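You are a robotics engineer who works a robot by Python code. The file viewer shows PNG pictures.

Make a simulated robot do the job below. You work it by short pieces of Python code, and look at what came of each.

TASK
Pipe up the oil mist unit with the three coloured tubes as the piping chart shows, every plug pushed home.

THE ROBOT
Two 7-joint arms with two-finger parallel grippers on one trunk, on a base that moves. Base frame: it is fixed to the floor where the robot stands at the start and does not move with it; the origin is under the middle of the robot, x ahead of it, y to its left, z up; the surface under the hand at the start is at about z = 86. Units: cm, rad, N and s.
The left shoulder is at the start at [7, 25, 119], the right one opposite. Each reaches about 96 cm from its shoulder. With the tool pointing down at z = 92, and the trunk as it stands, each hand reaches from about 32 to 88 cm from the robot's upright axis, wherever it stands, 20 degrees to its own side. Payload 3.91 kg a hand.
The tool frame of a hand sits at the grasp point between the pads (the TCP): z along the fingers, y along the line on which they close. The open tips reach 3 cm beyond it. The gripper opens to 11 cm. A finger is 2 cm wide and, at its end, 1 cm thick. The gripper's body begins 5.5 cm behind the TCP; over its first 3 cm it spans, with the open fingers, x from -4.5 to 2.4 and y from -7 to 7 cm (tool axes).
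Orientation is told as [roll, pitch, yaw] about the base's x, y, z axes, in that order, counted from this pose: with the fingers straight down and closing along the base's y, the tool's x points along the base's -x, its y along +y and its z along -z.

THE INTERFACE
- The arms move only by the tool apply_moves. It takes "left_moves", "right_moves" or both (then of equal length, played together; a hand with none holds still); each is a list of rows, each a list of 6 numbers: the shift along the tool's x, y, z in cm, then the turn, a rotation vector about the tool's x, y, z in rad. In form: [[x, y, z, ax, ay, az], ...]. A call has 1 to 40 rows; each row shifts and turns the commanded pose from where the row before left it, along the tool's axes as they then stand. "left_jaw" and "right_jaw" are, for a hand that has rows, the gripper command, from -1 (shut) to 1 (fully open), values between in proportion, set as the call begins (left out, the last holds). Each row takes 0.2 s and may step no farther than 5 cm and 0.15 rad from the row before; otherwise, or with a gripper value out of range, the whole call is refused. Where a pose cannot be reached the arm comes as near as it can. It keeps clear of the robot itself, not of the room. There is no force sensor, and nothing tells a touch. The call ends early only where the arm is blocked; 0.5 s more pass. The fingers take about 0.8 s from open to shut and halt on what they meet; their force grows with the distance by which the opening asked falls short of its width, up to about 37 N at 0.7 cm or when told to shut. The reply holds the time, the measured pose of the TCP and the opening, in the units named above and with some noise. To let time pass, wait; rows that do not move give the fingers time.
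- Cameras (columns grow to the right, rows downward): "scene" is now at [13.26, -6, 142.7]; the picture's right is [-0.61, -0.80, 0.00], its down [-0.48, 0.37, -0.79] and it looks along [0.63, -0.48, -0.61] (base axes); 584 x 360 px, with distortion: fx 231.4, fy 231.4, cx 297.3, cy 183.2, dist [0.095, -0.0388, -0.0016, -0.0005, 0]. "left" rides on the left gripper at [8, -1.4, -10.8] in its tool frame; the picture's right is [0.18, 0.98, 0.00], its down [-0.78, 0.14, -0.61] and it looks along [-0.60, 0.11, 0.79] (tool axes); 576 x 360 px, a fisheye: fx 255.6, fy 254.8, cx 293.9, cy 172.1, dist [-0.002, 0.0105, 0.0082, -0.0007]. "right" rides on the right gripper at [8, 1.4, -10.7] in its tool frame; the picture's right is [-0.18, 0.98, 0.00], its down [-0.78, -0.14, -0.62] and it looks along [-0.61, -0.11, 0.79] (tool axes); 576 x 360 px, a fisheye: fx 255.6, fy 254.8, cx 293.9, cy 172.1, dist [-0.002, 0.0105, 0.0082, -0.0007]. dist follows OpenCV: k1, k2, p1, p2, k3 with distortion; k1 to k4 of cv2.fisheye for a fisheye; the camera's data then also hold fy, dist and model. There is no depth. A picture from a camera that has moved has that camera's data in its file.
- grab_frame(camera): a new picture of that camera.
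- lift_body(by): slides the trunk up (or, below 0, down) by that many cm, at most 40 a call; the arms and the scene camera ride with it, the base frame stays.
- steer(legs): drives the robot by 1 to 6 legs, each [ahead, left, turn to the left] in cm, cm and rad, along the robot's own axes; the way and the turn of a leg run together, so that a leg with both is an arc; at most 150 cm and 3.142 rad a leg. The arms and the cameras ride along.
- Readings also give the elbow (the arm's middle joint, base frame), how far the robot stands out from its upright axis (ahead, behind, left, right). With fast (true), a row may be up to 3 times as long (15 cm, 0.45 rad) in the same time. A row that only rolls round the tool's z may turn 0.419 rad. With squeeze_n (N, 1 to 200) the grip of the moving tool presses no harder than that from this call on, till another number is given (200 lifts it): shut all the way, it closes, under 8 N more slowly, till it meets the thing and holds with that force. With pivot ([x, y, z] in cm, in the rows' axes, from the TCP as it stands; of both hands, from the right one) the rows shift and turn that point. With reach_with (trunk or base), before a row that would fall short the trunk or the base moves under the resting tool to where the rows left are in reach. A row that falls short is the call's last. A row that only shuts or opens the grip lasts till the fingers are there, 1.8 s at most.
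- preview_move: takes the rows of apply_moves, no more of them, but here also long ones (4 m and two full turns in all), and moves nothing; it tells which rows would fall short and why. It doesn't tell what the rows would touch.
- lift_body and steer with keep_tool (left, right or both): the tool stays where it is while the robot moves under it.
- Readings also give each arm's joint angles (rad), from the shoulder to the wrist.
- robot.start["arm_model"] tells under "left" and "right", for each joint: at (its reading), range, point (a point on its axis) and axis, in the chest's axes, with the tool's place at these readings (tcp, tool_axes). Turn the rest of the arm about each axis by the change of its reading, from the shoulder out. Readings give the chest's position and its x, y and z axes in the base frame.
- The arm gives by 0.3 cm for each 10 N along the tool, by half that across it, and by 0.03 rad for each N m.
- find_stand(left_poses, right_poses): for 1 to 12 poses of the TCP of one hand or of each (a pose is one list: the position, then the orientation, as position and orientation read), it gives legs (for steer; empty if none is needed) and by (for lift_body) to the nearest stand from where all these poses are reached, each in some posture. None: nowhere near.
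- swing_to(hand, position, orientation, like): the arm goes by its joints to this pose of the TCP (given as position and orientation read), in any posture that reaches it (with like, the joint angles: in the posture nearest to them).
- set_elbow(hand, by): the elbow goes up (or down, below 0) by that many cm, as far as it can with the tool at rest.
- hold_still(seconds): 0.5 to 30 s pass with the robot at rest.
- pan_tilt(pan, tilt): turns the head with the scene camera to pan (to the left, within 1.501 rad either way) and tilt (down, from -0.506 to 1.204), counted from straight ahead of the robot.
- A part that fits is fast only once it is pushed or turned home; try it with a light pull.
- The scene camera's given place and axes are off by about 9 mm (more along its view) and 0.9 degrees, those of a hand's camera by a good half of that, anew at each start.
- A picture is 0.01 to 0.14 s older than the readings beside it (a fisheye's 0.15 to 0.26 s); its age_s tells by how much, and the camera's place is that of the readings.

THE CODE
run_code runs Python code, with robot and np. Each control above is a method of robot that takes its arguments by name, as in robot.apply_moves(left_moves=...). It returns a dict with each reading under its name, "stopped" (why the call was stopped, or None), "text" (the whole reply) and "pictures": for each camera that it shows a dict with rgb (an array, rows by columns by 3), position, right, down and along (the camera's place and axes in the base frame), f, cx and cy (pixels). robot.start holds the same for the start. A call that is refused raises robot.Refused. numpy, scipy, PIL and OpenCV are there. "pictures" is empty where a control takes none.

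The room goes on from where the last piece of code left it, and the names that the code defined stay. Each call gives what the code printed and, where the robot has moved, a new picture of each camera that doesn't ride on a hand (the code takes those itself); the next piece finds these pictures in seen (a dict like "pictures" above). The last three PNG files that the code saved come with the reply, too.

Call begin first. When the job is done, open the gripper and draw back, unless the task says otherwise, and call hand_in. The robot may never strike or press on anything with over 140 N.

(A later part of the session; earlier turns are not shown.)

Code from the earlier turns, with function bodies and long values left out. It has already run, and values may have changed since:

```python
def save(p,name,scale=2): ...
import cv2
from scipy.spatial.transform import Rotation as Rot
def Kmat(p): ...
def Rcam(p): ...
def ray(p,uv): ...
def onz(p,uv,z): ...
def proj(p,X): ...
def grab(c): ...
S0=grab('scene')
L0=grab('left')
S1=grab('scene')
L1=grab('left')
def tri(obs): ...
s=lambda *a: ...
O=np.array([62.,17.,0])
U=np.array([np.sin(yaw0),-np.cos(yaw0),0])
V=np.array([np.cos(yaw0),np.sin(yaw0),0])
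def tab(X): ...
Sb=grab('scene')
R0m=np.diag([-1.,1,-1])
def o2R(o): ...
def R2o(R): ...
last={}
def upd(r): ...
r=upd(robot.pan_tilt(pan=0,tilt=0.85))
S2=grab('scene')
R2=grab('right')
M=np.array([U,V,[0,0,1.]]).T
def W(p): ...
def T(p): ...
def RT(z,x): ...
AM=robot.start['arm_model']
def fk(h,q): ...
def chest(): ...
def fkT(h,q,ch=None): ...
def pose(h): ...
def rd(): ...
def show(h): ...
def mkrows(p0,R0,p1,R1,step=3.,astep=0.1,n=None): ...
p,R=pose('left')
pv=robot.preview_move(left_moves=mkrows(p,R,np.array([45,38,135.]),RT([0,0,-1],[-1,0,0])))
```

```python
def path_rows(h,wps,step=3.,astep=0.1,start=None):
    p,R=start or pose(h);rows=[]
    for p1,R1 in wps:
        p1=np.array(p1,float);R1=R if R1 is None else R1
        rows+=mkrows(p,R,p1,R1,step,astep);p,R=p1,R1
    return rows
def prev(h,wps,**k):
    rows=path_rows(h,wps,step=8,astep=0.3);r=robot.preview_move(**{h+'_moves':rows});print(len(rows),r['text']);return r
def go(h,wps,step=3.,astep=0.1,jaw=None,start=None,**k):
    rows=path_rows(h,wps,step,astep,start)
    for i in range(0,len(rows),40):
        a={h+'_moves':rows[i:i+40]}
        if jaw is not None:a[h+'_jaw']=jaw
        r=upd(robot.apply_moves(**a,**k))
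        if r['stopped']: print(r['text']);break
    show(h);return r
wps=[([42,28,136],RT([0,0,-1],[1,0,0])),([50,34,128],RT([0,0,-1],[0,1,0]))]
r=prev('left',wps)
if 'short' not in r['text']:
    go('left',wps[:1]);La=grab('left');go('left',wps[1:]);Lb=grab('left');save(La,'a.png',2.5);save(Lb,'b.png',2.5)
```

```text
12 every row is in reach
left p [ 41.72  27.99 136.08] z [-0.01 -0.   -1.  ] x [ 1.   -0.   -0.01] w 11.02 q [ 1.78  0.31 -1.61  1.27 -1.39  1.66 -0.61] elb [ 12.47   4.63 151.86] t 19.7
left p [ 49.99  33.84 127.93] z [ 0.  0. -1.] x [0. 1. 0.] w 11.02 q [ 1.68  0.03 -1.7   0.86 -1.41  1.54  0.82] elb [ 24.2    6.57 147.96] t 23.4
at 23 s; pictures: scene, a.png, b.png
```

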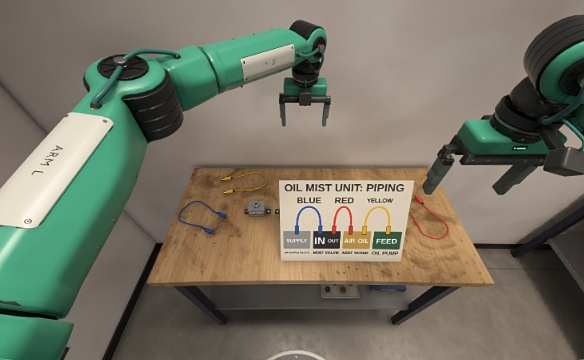

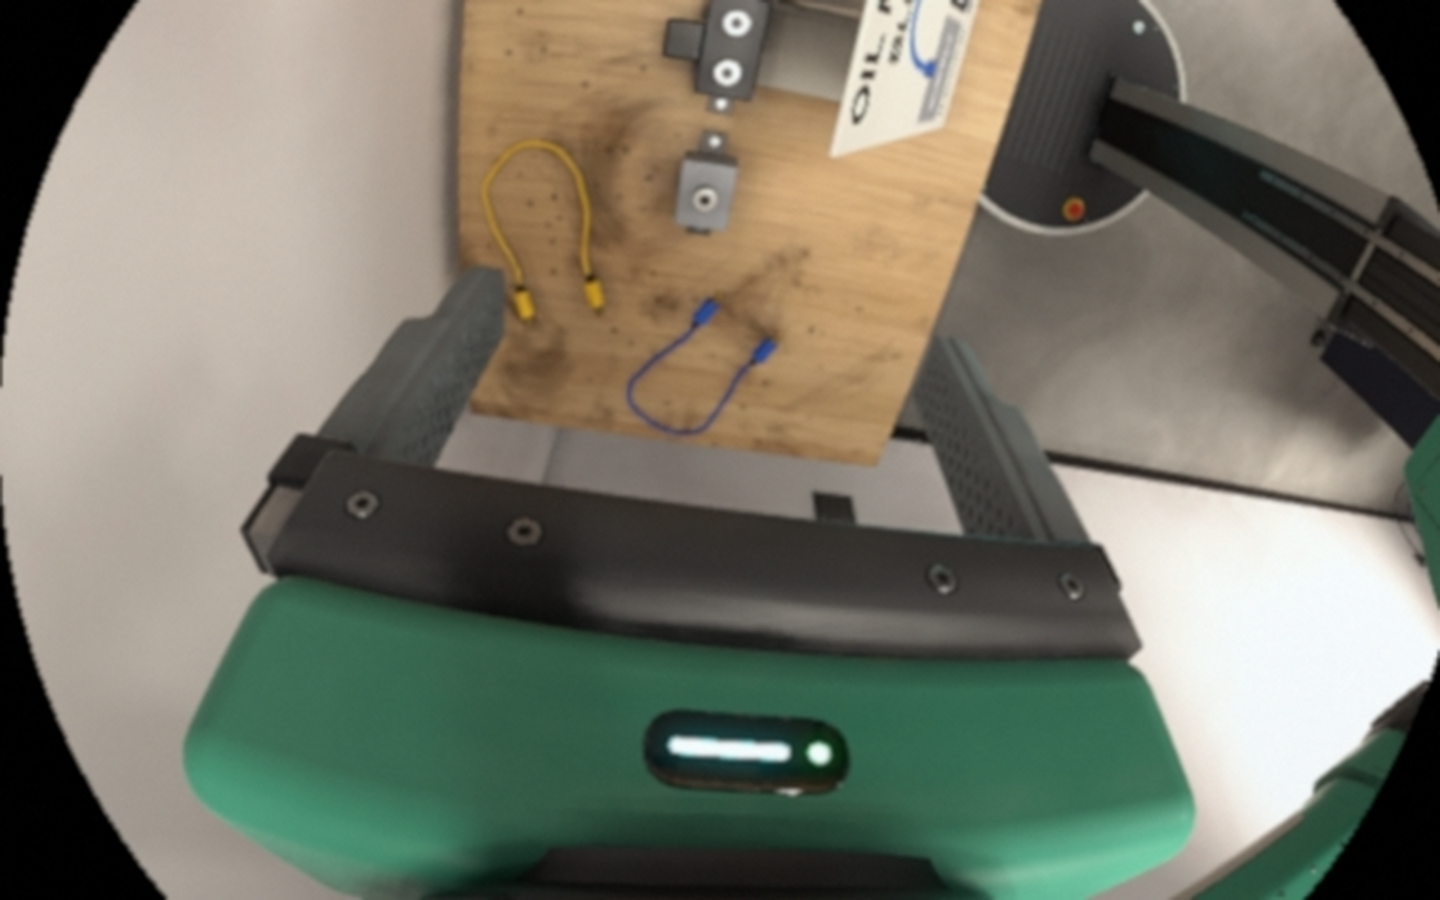

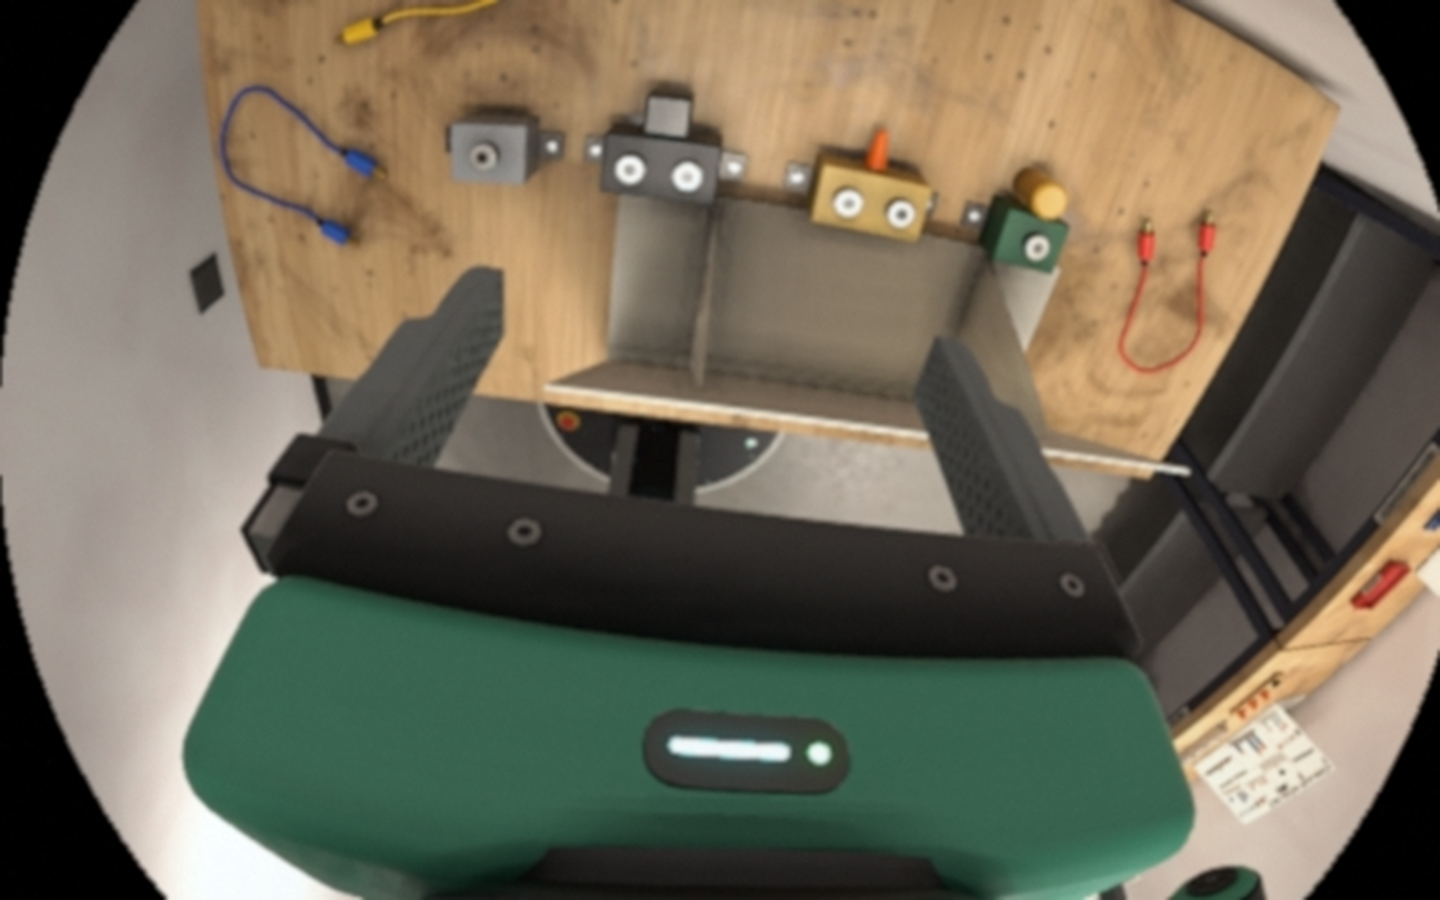

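```python
import time,pickle
views={'La':La,'Lb':Lb,'L0':L0,'L1':L1}
def look(h,name,n=3):
    rd(); ps=[grab(h) for _ in range(n)]
    p=dict(ps[0]); p['rgb']=np.mean([q['rgb'].astype(float) for q in ps],0).round().astype(np.uint8)
    p['position']=np.mean([q['position'] for q in ps],0)
    p['hand']=h;p['pose']=pose(h);p['q']=np.array(last[h+'_joint angles']);p['chest']=chest();p['spread']=np.std([q['position'] for q in ps],0)
    views[name]=p;return p
p=look('left','Lb2');print(p['spread'])
Rb=RT([0,0,-1],[0,1,0])
wps=[([42,36,115],Rb),([56,32,116],Rb)]
r=prev('left',wps)
if 'short' not in r['text']:
    go('left',wps[:1]);Lc=look('left','Lc');go('left',wps[1:]);Ld=look('left','Ld');save(Lc,'a.png',2.5);save(Ld,'b.png',2.5)
```

```text
[0. 0. 0.]
4 every row is in reach
left p [ 42.15  36.17 115.18] z [ 0.  0. -1.] x [-0.  1.  0.] w 11.02 q [ 1.52  0.13 -1.76  0.85 -1.48  1.38  0.71] elb [ 19.9    6.55 141.23] t 25.6
left p [ 55.98  31.8  115.97] z [ 0. -0. -1.] x [ 0.01  1.   -0.  ] w 11.02 q [ 1.52 -0.09 -1.77  0.79 -1.47  1.4   0.87] elb [ 28.76   6.02 141.48] t 27.6
at 28 s; pictures: scene, a.png, b.png
```

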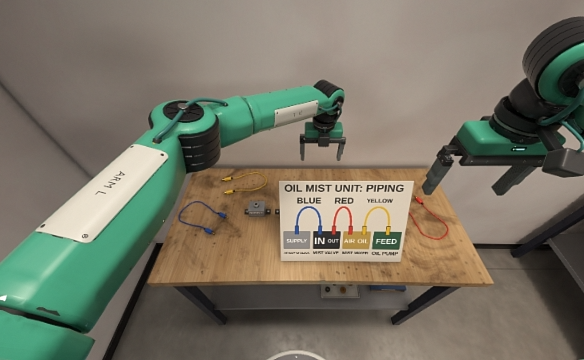

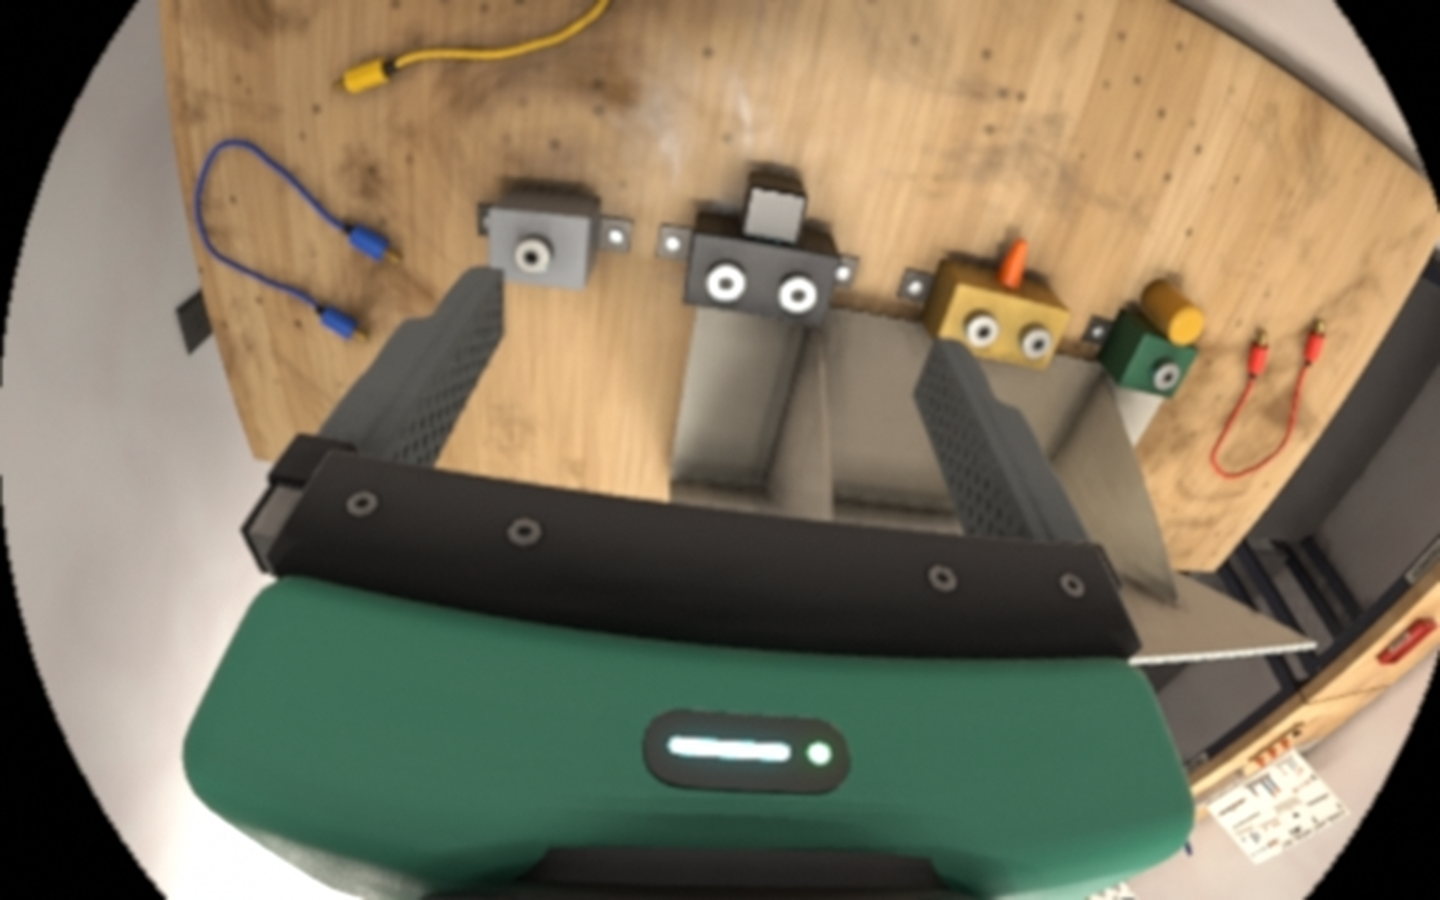

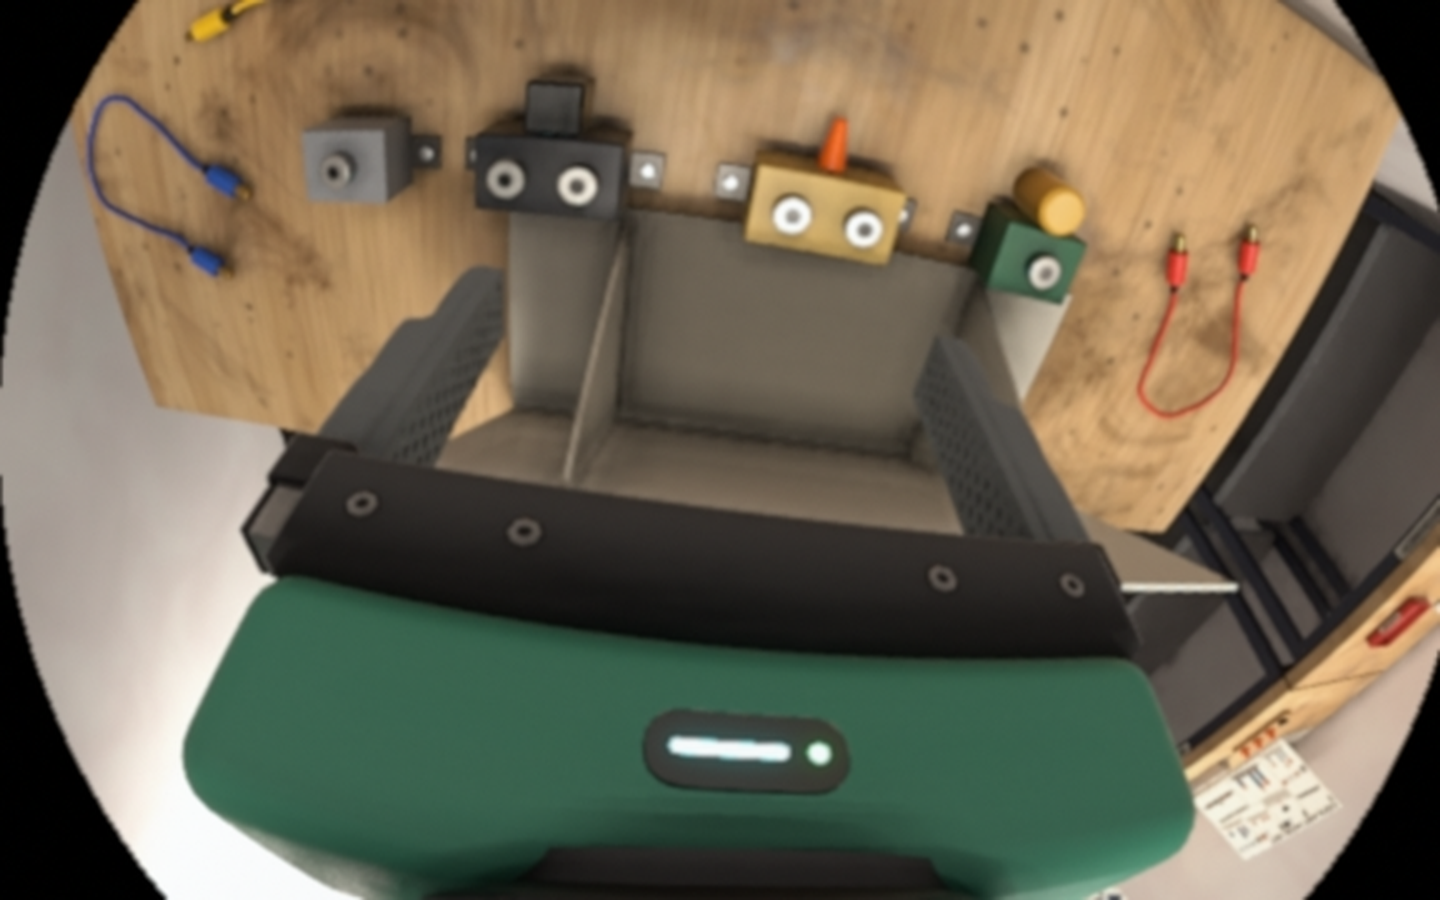

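```python
def tt(obs):
    X,e=tri([(views[n] if isinstance(n,str) else n,s(*uv)) for n,uv in obs]);return T(X),e
ob={'SUP':[('La',(704,200)),('Lb',(482,156)),('Lc',(531,257)),('Ld',(334,172))],
'IN':[('La',(727,73)),('Lb',(629,169)),('Lc',(725,283)),('Ld',(504,179))],
'OUT':[('La',(736,22)),('Lb',(688,176)),('Lc',(798,295)),('Ld',(577,186))],
'AIR':[('Lb',(849,203)),('Lc',(984,331)),('Ld',(792,216))],
'OIL':[('Lb',(902,214)),('Lc',(1038,343)),('Ld',(864,230))],
'FEED':[('Lb',(1038,247)),('Lc',(1168,376)),('Ld',(1045,272))],
'bottle':[('Lb',(1048,200)),('Lc',(1186,324)),('Ld',(1061,212))],
'nozzle':[('Lb',(882,132)),('Lc',(1021,241)),('Ld',(840,120))],
'sol':[('Lb',(668,116)),('Lc',(775,215)),('Ld',(554,108))],
'guss1top':[('Lb',(699,384)),('Ld',(569,480))],
'guss1bot':[('Lb',(716,208)),('Ld',(627,228))],
'chTR':[('Lb',(1190,471)),('Lc',(1316,646)),('Ld',(1238,587))],
'red1':[('Lb',(1146,245)),('Lc',(1257,359)),('Ld',(1177,268))],
'red2':[('Lb',(1207,238)),('Lc',(1315,347)),('Ld',(1248,259))],
'blue1':[('La',(706,311)),('Lb',(360,162)),('Lc',(369,243)),('Ld',(223,181))],
'blue2':[('La',(764,351)),('Lb',(334,232)),('Lc',(338,323)),('Ld',(205,261))],
'yel1':[('La',(594,293)),('Lb',(360,31)),('Lc',(366,76)),('Ld',(209,26))]}
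for k,o in ob.items(): print(k,*tt(o))
for i in range(5):
    rd();p=grab('left');tp,tR=pose('left');print(tp,T(p['position']),tR.T@(T(p['position'])-tp),(M.T@p['along']).round(4)*100,last['left_joint angles'])
```

```text
SUP [31.93 28.82 92.08] [0.48 0.27 0.26 0.23]
IN [43.37 28.79 91.69] [0.59 0.26 0.28 0.21]
OUT [47.78 28.8  91.6 ] [0.64 0.25 0.32 0.28]
AIR [60.07 28.74 91.16] [0.27 0.04 0.26]
OIL [64.51 28.72 90.93] [0.32 0.07 0.28]
FEED [77.08 28.96 91.11] [0.41 0.16 0.29]
bottle [77.06 33.01 90.1 ] [0.41 0.09 0.36]
nozzle [62.16 34.35 87.43] [0.28 0.07 0.22]
sol [45.34 32.72 89.3 ] [0.21 0.04 0.17]
guss1top [ 50.56  19.99 106.13] [0.2 0.2]
guss1bot [50.3  25.31 88.1 ] [0.33 0.33]
chTR [ 83.7   23.02 111.96] [0.41 0.25 0.24]
red1 [91.6  31.26 86.62] [0.6  0.31 0.36]
red2 [98.98 34.38 86.53] [0.59 0.19 0.43]
blue1 [18.78 26.77 88.11] [0.49 0.34 0.26 0.19]
blue2 [15.14 19.9  88.07] [0.41 0.25 0.28 0.14]
yel1 [19.33 38.38 88.59] [0.45 0.38 0.24 0.25]
[ 55.94  31.91 116.03] [ 54.53  39.84 126.76] [  7.9   -1.4  -10.75] [ 11.12 -60.73 -78.66] [1.522, -0.094, -1.77, 0.787, -1.466, 1.393, 0.873]
[ 55.94  31.91 116.04] [ 54.53  39.83 126.77] [  7.89  -1.4  -10.75] [ 11.11 -60.73 -78.66] [1.522, -0.096, -1.77, 0.787, -1.466, 1.393, 0.873]
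[ 55.95  31.91 116.04] [ 54.53  39.83 126.77] [  7.89  -1.41 -10.75] [ 11.11 -60.73 -78.66] [1.522, -0.096, -1.77, 0.787, -1.466, 1.393, 0.873]
[ 55.95  31.91 116.04] [ 54.54  39.83 126.77] [  7.9   -1.4  -10.75] [ 11.11 -60.73 -78.66] [1.522, -0.096, -1.77, 0.787, -1.466, 1.393, 0.873]
[ 55.94  31.9  116.04] [ 54.53  39.83 126.77] [  7.9   -1.4  -10.75] [ 11.11 -60.73 -78.66] [1.522, -0.096, -1.77, 0.787, -1.466, 1.393, 0.873]
at 31 s; pictures: scene
```

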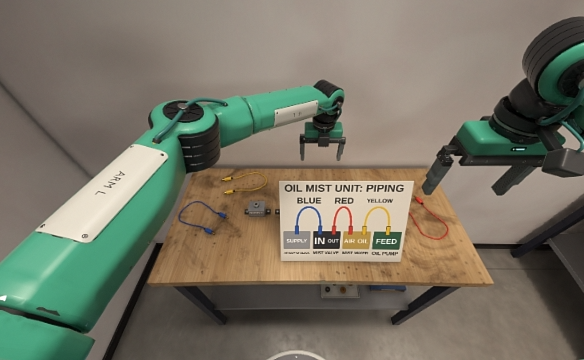

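```python
from scipy.optimize import least_squares
PORT={'SUP':[31.9,28.5,91.4],'IN':[43.4,28.5,91.4],'OUT':[47.8,28.5,91.4],'AIR':[60.1,28.5,91.4],'OIL':[64.5,28.5,91.4],'FEED':[77.1,28.5,91.4]}
PORT={k:np.array(v) for k,v in PORT.items()}
def dbox(P,lo,hi):
    d=np.maximum(np.array(lo)-P,P-np.array(hi));return np.linalg.norm(np.maximum(d,0),axis=1)+np.minimum(d.max(1),0)
def dchart(P):
    a=np.array([7.,86.5]);b=np.array([22.6,112.2]);e=(b-a)/np.linalg.norm(b-a);n=np.array([e[1],-e[0]])
    Q=np.c_[P[:,0],(P[:,1:]-a)@e,(P[:,1:]-a)@n]
    d=dbox(Q,[42.5,0,-0.3],[84,np.linalg.norm(b-a),0.3])
    for ug in(50.5,76):
        d=np.minimum(d,np.maximum(dbox(P,[ug-.3,7,86],[ug+.3,25.5,107]),np.maximum(-Q[:,2],(P[:,1]-25.5+(P[:,2]-86.5)*0.28)/1.04)))
    return d
def dblocks(P):
    ds=[dbox(P,[uc-w,25.8,86],[uc+w,vb,90.8]) for uc,w,vb in[(31.9,3,31),(45.6,4.3,34.3),(62.3,4.3,34.6),(77.1,2.8,34.6)]]
    ds.append(dbox(P,[75.5,31,86],[78.7,34.6,93]));return np.min(ds,0)
def handpts(h,p,R,w=3.):
    sg=-1 if h=='left' else 1
    L=[];r=[]
    for x in(-3.3,1.2):
        for y in np.linspace(-5.8,5.8,5):
            for z in(-6.7,-9,-11.5): L.append([x,y,z]);r.append(1.4)
    L.append([8.3,1.4*sg,-11.3]);r.append(2.6)
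    L.append([5,sg,-14]);r.append(1.8)
    L.append([0,0,-14.5]);r.append(4)
    for y in(-1,1):
        for z in(-5,-3,-1): L.append([0,y*(w/2+0.8),z]);r.append(1.1)
    return p+np.array(L)@R.T,np.array(r)
def armpts(h,q,ch=None,w=3.):
    p,R,pts,ax=fkT(h,q,ch);P,r=handpts(h,p,R,w)
    t=np.linspace(0,1,10)[:,None]
    P=np.r_[P,pts[5:6],pts[3]+t*(pts[5]-pts[3]),pts[1]+t*(pts[3]-pts[1])];r=np.r_[r,5.2,np.linspace(5.5,4.3,10),[6.5]*10]
    return P,r
def clear(h,q,ch=None,w=3.):
    P,r=armpts(h,q,ch,w)
    return {'chart':(dchart(P)-r).min(),'wall':(58-P[:,1]-r).min(),'table':(dbox(P,[0,0,80],[112,52,86])-r).min(),'blocks':(dblocks(P)-r).min()}
def ik(h,p,R,q0,ch=None,elbz=None,wq=0.3):
    rg=np.array(AM[h]['range']);q0=np.clip(q0,rg[:,0]+.011,rg[:,1]-.011)
    q=q0.copy()
    for it in range(120):
        pp,RR,pts,ax=fkT(h,q,ch)
        e=np.r_[p-pp,20*cv2.Rodrigues(R@RR.T)[0].ravel()]
        J=np.r_[np.cross(ax,pp-pts).T,20*ax.T]
        if elbz is not None:
            Je=np.cross(ax,pts[3]-pts)[:,2];Je[3:]=0;J=np.r_[J,[0.3*Je]];e=np.r_[e,0.3*(elbz-pts[3,2])]
        if np.linalg.norm(e)<0.02:break
        free=np.ones(7,bool)
        for _ in range(3):
            Jf=J*free;dq=Jf.T@np.linalg.solve(Jf@Jf.T+1.0*np.eye(len(e)),e)
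            bad=((q<=rg[:,0]+.0101)&(dq<0))|((q>=rg[:,1]-.0101)&(dq>0))
            if not bad.any():break
            free&=~bad
        dq*=min(1,0.3/max(np.abs(dq).max(),1e-9));q=np.clip(q+dq,rg[:,0]+.01,rg[:,1]-.01)
    return q,np.linalg.norm(e[:6])
Z=np.array([0,0,1.])
def insR(phi,th=40):
    b=np.array([np.sin(np.radians(phi)),np.cos(np.radians(phi)),0]);t=np.radians(th)
    return RT(-Z*np.cos(t)-b*np.sin(t),-Z*np.sin(t)+b*np.cos(t))
def pickR(a,th=40):
    a=np.array([a[0],a[1],0.]);a/=np.linalg.norm(a);t=np.radians(th)
    return RT(a*np.cos(t)-Z*np.sin(t),a*np.sin(t)+Z*np.cos(t))
Rch=chest()[1]
def fmt(c): return ' '.join(f'{k}{v:.1f}' for k,v in c.items())
ql=np.array(last['left_joint angles']);qr=np.array([1.52,-0.09,-1.77,0.79,-1.47,1.4,0.87])
for cz in(130,142):
  ch=(np.array([55,-33.,cz]),Rch)
  for h,k in[('left','SUP'),('left','OUT'),('left','OIL'),('right','AIR'),('right','FEED')]:
    for phi in([0,-30,-60] if h=='left' else [0,30,60]):
        R=insR(phi);p=PORT[k]+[0,0,1.5]-2*R[:,2]
        q,e=ik(h,p,R,ql if h=='left' else qr,ch)
        print(cz,h,k,phi,q,round(e,2),fkT(h,q,ch)[2][3],fmt(clear(h,q,ch)))
```

```text
130 left SUP 0 [ 1.36  0.37 -1.79  0.86 -1.2   1.84  0.48] 0.0 [ 17.09  10.49 121.7 ] chart12.3 wall10.8 table8.1 blocks3.3
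130 left SUP -30 [ 1.31  0.52 -1.67  0.96 -1.06  1.67  0.91] 0.02 [ 11.47   7.79 120.73] chart15.1 wall12.6 table8.1 blocks3.3
130 left SUP -60 [ 1.25  0.71 -1.59  1.19 -1.    1.36  1.36] 0.0 [  5.08   3.31 120.15] chart16.0 wall17.6 table8.1 blocks3.3
130 left OUT 0 [ 1.33  0.08 -1.74  0.69 -1.18  1.84  0.62] 0.02 [ 28.68  12.26 120.15] chart1.8 wall10.8 table8.1 blocks3.3
130 left OUT -30 [ 1.29  0.28 -1.62  0.92 -1.08  1.6   1.11] 0.01 [ 20.72  10.86 119.  ] chart5.3 wall12.6 table8.1 blocks3.3
130 left OUT -60 [ 1.24  0.48 -1.56  1.21 -1.08  1.24  1.59] 0.01 [ 12.98   7.8  118.22] chart4.5 wall17.6 table8.1 blocks3.3
130 left OIL 0 [ 1.31 -0.27 -1.71  0.34 -1.17  1.84  0.66] 3.52 [ 42.2   10.2  119.92] chart-1.4 wall12.5 table9.2 blocks4.4
130 left OIL -30 [ 1.27 -0.12 -1.59  0.54 -1.09  1.61  1.13] 0.0 [ 36.71  11.16 118.36] chart-2.5 wall12.6 table8.1 blocks3.3
130 left OIL -60 [ 1.23  0.15 -1.56  1.02 -1.13  1.18  1.73] 0.01 [ 25.85  11.09 116.93] chart-2.4 wall17.6 table8.1 blocks3.3
130 right AIR 0 [ 1.33  0.04 -1.73  0.65 -1.18  1.84  0.63] 0.02 [ 79.52  12.38 119.95] chart-1.2 wall10.8 table8.1 blocks3.3
130 right AIR 30 [ 1.28  0.25 -1.61  0.91 -1.08  1.6   1.13] 0.0 [ 87.81  11.23 118.77] chart-2.3 wall12.6 table8.1 blocks3.3
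130 right AIR 60 [ 1.24  0.46 -1.56  1.21 -1.09  1.23  1.62] 0.01 [ 95.7    8.38 117.95] chart-3.8 wall17.6 table8.1 blocks2.5
130 right FEED 0 [ 1.36  0.37 -1.79  0.87 -1.2   1.84  0.5 ] 0.0 [ 92.44  10.7  121.6 ] chart-0.4 wall10.8 table8.1 blocks1.3
130 right FEED 30 [ 1.31  0.53 -1.67  0.98 -1.06  1.66  0.93] 0.01 [ 98.12   8.01 120.6 ] chart2.4 wall12.6 table8.1 blocks1.1
130 right FEED 60 [ 1.25  0.72 -1.58  1.21 -1.    1.35  1.37] 0.0 [104.53   3.56 120.  ] chart3.1 wall17.6 table8.1 blocks1.1
142 left SUP 0 [ 1.17  0.17 -1.83  0.43 -1.26  1.76  0.25] 0.01 [ 24.93   9.93 126.23] chart10.4 wall10.8 table8.1 blocks3.3
142 left SUP -30 [ 1.15  0.35 -1.7   0.61 -1.1   1.61  0.7 ] 0.0 [ 17.78   8.18 126.15] chart15.1 wall12.6 table8.1 blocks3.3
142 left SUP -60 [ 1.09  0.58 -1.59  0.92 -1.01  1.3   1.16] 0.0 [  9.63   4.07 126.01] chart16.0 wall17.6 table8.1 blocks3.3
142 left OUT 0 [ 1.13 -0.21 -1.85  0.04 -1.22  1.8   0.26] 1.35 [ 40.14   8.25 125.06] chart0.9 wall11.7 table8.7 blocks3.9
142 left OUT -30 [ 1.13  0.11 -1.65  0.54 -1.13  1.56  0.87] 0.0 [ 27.49   9.59 124.91] chart4.4 wall12.6 table8.1 blocks3.3
142 left OUT -60 [ 1.08  0.36 -1.57  0.95 -1.1   1.19  1.39] 0.0 [ 17.42   7.05 124.13] chart4.5 wall17.6 table8.1 blocks3.3
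142 left OIL 0 [ 1.17 -0.25 -1.76  0.34 -1.2   1.68  0.62] 5.68 [ 41.68   8.58 126.83] chart2.1 wall15.7 table11.1 blocks6.3
142 left OIL -30 [ 1.13 -0.2  -1.67  0.34 -1.09  1.5   0.97] 2.18 [ 39.5    8.52 125.23] chart0.3 wall15.1 table9.2 blocks4.4
142 left OIL -60 [ 1.08  0.02 -1.56  0.7  -1.14  1.15  1.48] 0.0 [ 31.1    8.72 123.09] chart-1.7 wall17.6 table8.1 blocks3.3
142 right AIR 0 [ 1.13 -0.23 -1.84  0.05 -1.22  1.79  0.29] 1.63 [ 68.86   8.24 125.17] chart1.0 wall11.9 table8.8 blocks4.0
142 right AIR 30 [ 1.13  0.08 -1.65  0.52 -1.13  1.56  0.88] 0.0 [ 80.93   9.75 124.77] chart0.5 wall12.6 table8.1 blocks3.3
142 right AIR 60 [ 1.08  0.34 -1.57  0.95 -1.11  1.18  1.41] 0.0 [ 91.28   7.47 123.89] chart-1.5 wall17.6 table8.1 blocks2.5
142 right FEED 0 [ 1.18  0.17 -1.83  0.45 -1.26  1.75  0.27] 0.01 [ 84.78  10.1  126.24] chart1.5 wall10.8 table8.1 blocks1.3
142 right FEED 30 [ 1.15  0.36 -1.69  0.63 -1.1   1.6   0.72] 0.0 [ 91.96   8.33 126.1 ] chart1.7 wall12.6 table8.1 blocks1.1
142 right FEED 60 [ 1.09  0.58 -1.59  0.94 -1.02  1.29  1.18] 0.0 [100.04   4.25 125.9 ] chart3.1 wall17.6 table8.1 blocks1.1
at 31 s; pictures: none, as the robot has not moved
```

```python
print([T(onz(S2,s(740,877),z)[0]) for z in(10,20,30)])
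def best(h,p,R,ch,q0,zs=None,w=3.):
    res=[];q=q0
    for ez in (zs if zs is not None else ch[0][2]+np.arange(-15,26,4)):
        q1,e=ik(h,p,R,q,ch,elbz=ez);q1,e=ik(h,p,R,q1,ch)
        if e<0.1:
            q=q1;c=clear(h,q,ch,w);rg=np.array(AM[h]['range']);lim=np.minimum(q-rg[:,0],rg[:,1]-q).min()
            res.append((min(c['chart'],c['wall'])-20*max(0,0.15-lim),q,c,fkT(h,q,ch)[2][3]))
    return max(res,key=lambda r:r[0]) if res else None
t0=time.time()
for cu,cz in[(55,125),(55,135)]:
  ch=(np.array([cu,-33.,cz]),Rch)
  for h,k in[('left','OUT'),('left','AIR'),('left','OIL'),('right','AIR'),('right','OIL'),('right','FEED')]:
    for phi in([0,-30] if h=='left' else [0,30]):
        R=insR(phi);p=PORT[k]+[0,0,1.5]-2*R[:,2]
        b=best(h,p,R,ch,qr)
        print(cu,cz,h,k,phi,*((b[1],b[3],fmt(b[2])) if b else ['none']))
print(time.time()-t0)
```

```text
[array([47.55, -9.52, 10.  ]), array([ 47.6 , -10.57,  20.  ]), array([ 47.66, -11.62,  30.  ])]
55 125 left OUT 0 [ 1.63 -0.   -2.42  0.79 -0.5   1.67  0.49] [ 31.26  13.48 125.95] chart3.2 wall10.8 table8.1 blocks3.3
55 125 left OUT -30 [ 1.39  0.31 -1.7   1.   -0.97  1.6   1.15] [ 19.4   11.47 117.97] chart5.3 wall12.6 table8.1 blocks3.3
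55 125 left AIR 0 [ 1.4  -0.26 -1.93  0.34 -0.94  1.9   0.6 ] [ 41.77  11.05 117.95] chart-2.3 wall10.8 table8.1 blocks3.3
55 125 left AIR -30 [ 1.63 -0.08 -2.4   0.8  -0.22  1.41  0.96] [ 34.4   13.25 125.98] chart1.8 wall12.6 table8.1 blocks3.3
55 125 left OIL 0 none
55 125 left OIL -30 [ 1.52 -0.12 -2.14  0.67 -0.48  1.48  1.08] [ 36.3   12.88 121.96] chart-0.3 wall12.6 table8.1 blocks3.3
55 125 right AIR 0 [ 1.63 -0.05 -2.46  0.76 -0.45  1.67  0.49] [ 76.66  13.52 125.98] chart2.2 wall10.8 table8.1 blocks3.3
55 125 right AIR 30 [ 1.63  0.19 -2.24  0.99 -0.47  1.41  0.97] [ 85.75  13.22 125.99] chart1.8 wall12.6 table8.1 blocks3.3
55 125 right OIL 0 [ 1.63  0.07 -2.36  0.84 -0.58  1.67  0.5 ] [ 81.25  13.63 125.97] chart2.2 wall10.8 table8.1 blocks3.3
55 125 right OIL 30 [ 1.63  0.28 -2.22  1.03 -0.52  1.43  0.95] [ 89.17  12.56 125.99] chart1.6 wall12.6 table8.1 blocks3.3
55 125 right FEED 0 [ 1.63  0.32 -2.27  0.95 -0.77  1.7   0.43] [ 90.91  12.1  125.99] chart1.9 wall10.8 table8.1 blocks1.3
55 125 right FEED 30 [ 1.63  0.48 -2.22  1.05 -0.62  1.52  0.82] [ 96.79   9.91 125.99] chart3.3 wall12.6 table8.1 blocks1.1
55 135 left OUT 0 [ 1.31 -0.02 -1.98  0.52 -1.    1.76  0.49] [ 32.21  11.88 123.95] chart1.7 wall10.8 table8.1 blocks3.3
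55 135 left OUT -30 [ 1.42  0.16 -2.19  0.8  -0.58  1.41  0.88] [ 25.16  12.6  127.97] chart5.3 wall12.6 table8.1 blocks3.3
55 135 left AIR 0 none
55 135 left AIR -30 [ 1.31 -0.09 -2.    0.53 -0.72  1.49  0.98] [ 35.12  11.59 123.96] chart0.4 wall12.6 table8.1 blocks3.3
55 135 left OIL 0 none
55 135 left OIL -30 [ 1.15 -0.25 -1.22  0.27 -1.53  1.67  0.99] [ 41.57   8.71 120.04] chart-2.2 wall12.6 table8.1 blocks3.3
55 135 right AIR 0 [ 1.31 -0.06 -2.03  0.47 -0.95  1.75  0.49] [ 75.68  11.88 123.97] chart0.8 wall10.8 table8.1 blocks3.3
55 135 right AIR 30 [ 1.42  0.13 -2.21  0.79 -0.55  1.4   0.89] [ 83.25  12.9  127.97] chart2.7 wall12.6 table8.1 blocks3.3
55 135 right OIL 0 [ 1.43 -0.02 -2.45  0.6  -0.56  1.64  0.39] [ 77.61  12.98 127.96] chart3.0 wall10.8 table8.1 blocks3.3
55 135 right OIL 30 [ 1.42  0.22 -2.16  0.84 -0.62  1.42  0.87] [ 86.82  12.43 127.98] chart2.5 wall12.6 table8.1 blocks3.3
55 135 right FEED 0 [ 1.42  0.25 -2.22  0.74 -0.86  1.66  0.35] [ 88.21  12.15 127.95] chart2.8 wall10.8 table8.1 blocks1.3
55 135 right FEED 30 [ 1.41  0.42 -2.11  0.87 -0.73  1.5   0.75] [ 94.55  10.21 127.98] chart3.3 wall12.6 table8.1 blocks1.1
28.489423990249634
at 31 s; pictures: none, as the robot has not moved
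```

```python
print('legs',T(onz(S2,s(562,811),0)[0]),T(onz(S2,s(985,811),0)[0]))
print('shelf',tt([(S2,(541,773)),(S1,(556,748))]))
go('left',[([50,32,122],Rb),([30,33,118],Rb)]);rd();look('left','Le')
wps=[([22,30,108],Rb)]
go('left',wps);rd();Lf=look('left','Lf');save(Lf,'a.png',2.5)
Rr=RT([0,0,-1],[1,0,0])
wps=[([22,28,108],Rr)]
r=prev('left',wps)
if 'short' not in r['text']:
    go('left',wps);rd();Lg=look('left','Lg');save(Lg,'b.png',2.5)
print(fmt(clear('left',last['left_joint angles'],w=11)))
```

```text
legs [4.24 4.46 0.  ] [106.7    4.86   0.  ]
shelf (array([ 2.84,  8.4 , 19.24]), array([0.34, 0.34]))
left p [ 30.03  32.64 117.86] z [-0.  0. -1.] x [-0.  1.  0.] w 11.02 q [ 1.58  0.45 -1.78  1.19 -1.49  1.38  0.73] elb [  7.36   3.45 144.21] t 33.2
left p [ 22.27  30.24 108.09] z [ 0.01 -0.   -1.  ] x [0. 1. 0.] w 11.02 q [ 1.45  0.59 -1.82  1.23 -1.56  1.23  0.65] elb [  2.15   0.83 139.77] t 36.4
6 every row is in reach
left p [ 22.01  28.04 107.88] z [-0. -0. -1.] x [ 1.  0. -0.] w 11.02 q [ 1.46  0.64 -1.83  1.33 -1.58  1.23 -0.86] elb [  0.76  -0.48 139.44] t 40.9
chart12.9 wall22.9 table21.9 blocks18.6
at 42 s; pictures: scene, a.png, b.png
```

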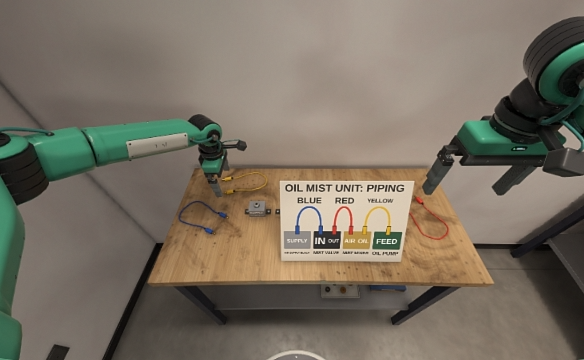

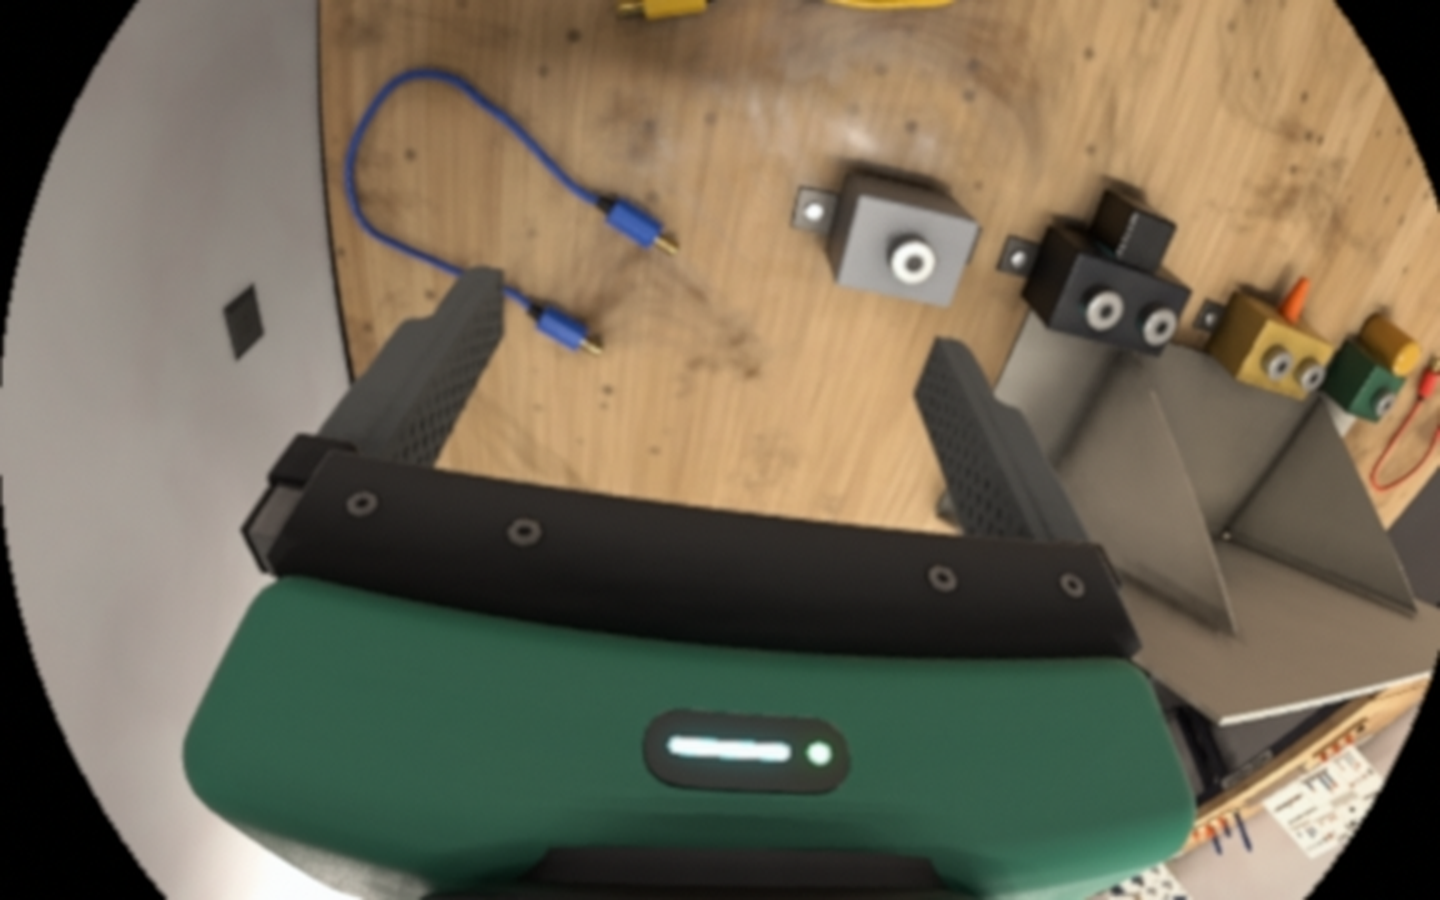

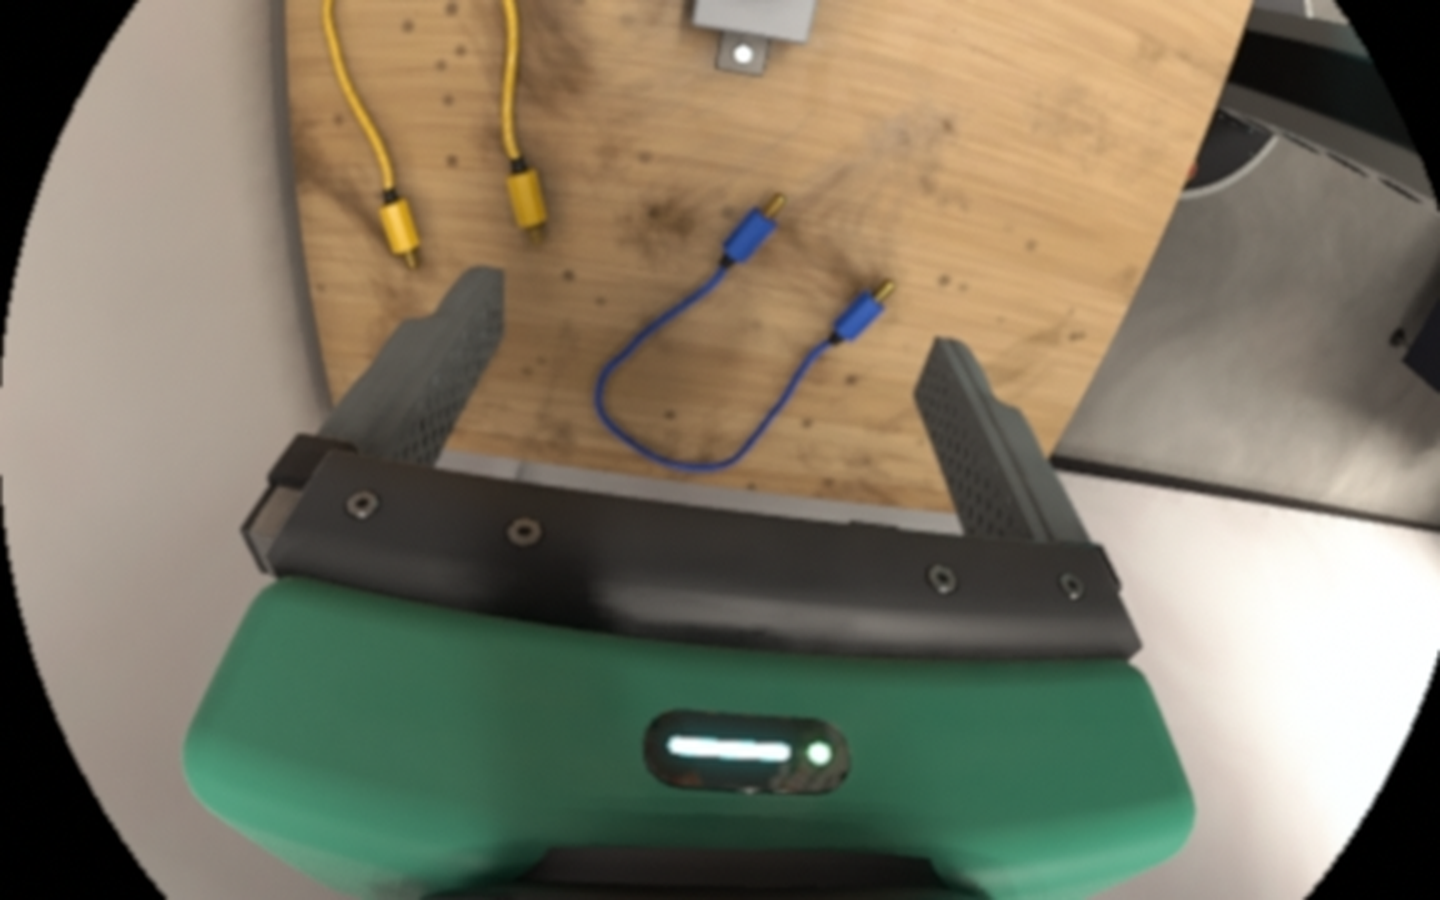

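```python
Rf=RT([0,0,-1],[0,-1,0])
wps=[([22,24,103],Rf)]
r=prev('left',wps)
if 'short' not in r['text']:
    go('left',wps);rd();Lh=look('left','Lh');save(Lh,'a.png',2.5)
wps=[([26,22,101],RT([0,0,-1],[-0.3,-1,0]))]
r=prev('left',wps)
a=np.array([0.82,-0.57,0])
wps=[([18,26,104],RT([0,0,-1],[1,-0.7,0])),([16,28,98],pickR(a,60))]
r=prev('left',wps)
if 'short' not in r['text']:
    go('left',wps[:1]);rd();look('left','Li');go('left',wps[1:]);rd();Lj=look('left','Lj');save(Lj,'b.png',2.5)
print(fmt(clear('left',last['left_joint angles'],w=11)))
```

```text
6 every row is in reach
left p [ 21.93  23.99 103.04] z [-0.  0. -1.] x [-0.01 -1.    0.  ] w 11.02 q [ 1.42  0.68 -1.91  1.44 -1.64  1.13 -2.36] elb [ -0.27  -1.29 138.2 ] t 45.5
1 every row is in reach
6 every row is in reach
left p [ 17.92  26.12 104.18] z [ 0. -0. -1.] x [ 0.82 -0.57  0.  ] w 11.02 q [ 1.42  0.71 -1.87  1.36 -1.6   1.15 -1.51] elb [ -1.47  -2.44 138.35] t 48.8
left p [15.88 27.92 97.89] z [ 0.41 -0.29 -0.87] x [ 0.71 -0.49  0.5 ] w 11.02 q [ 1.18  0.53 -1.65  0.69 -1.1   1.4  -2.15] elb [  4.65  -0.46 130.  ] t 51.6
chart22.4 wall19.3 table11.8 blocks11.9
at 53 s; pictures: scene, a.png, b.png
```

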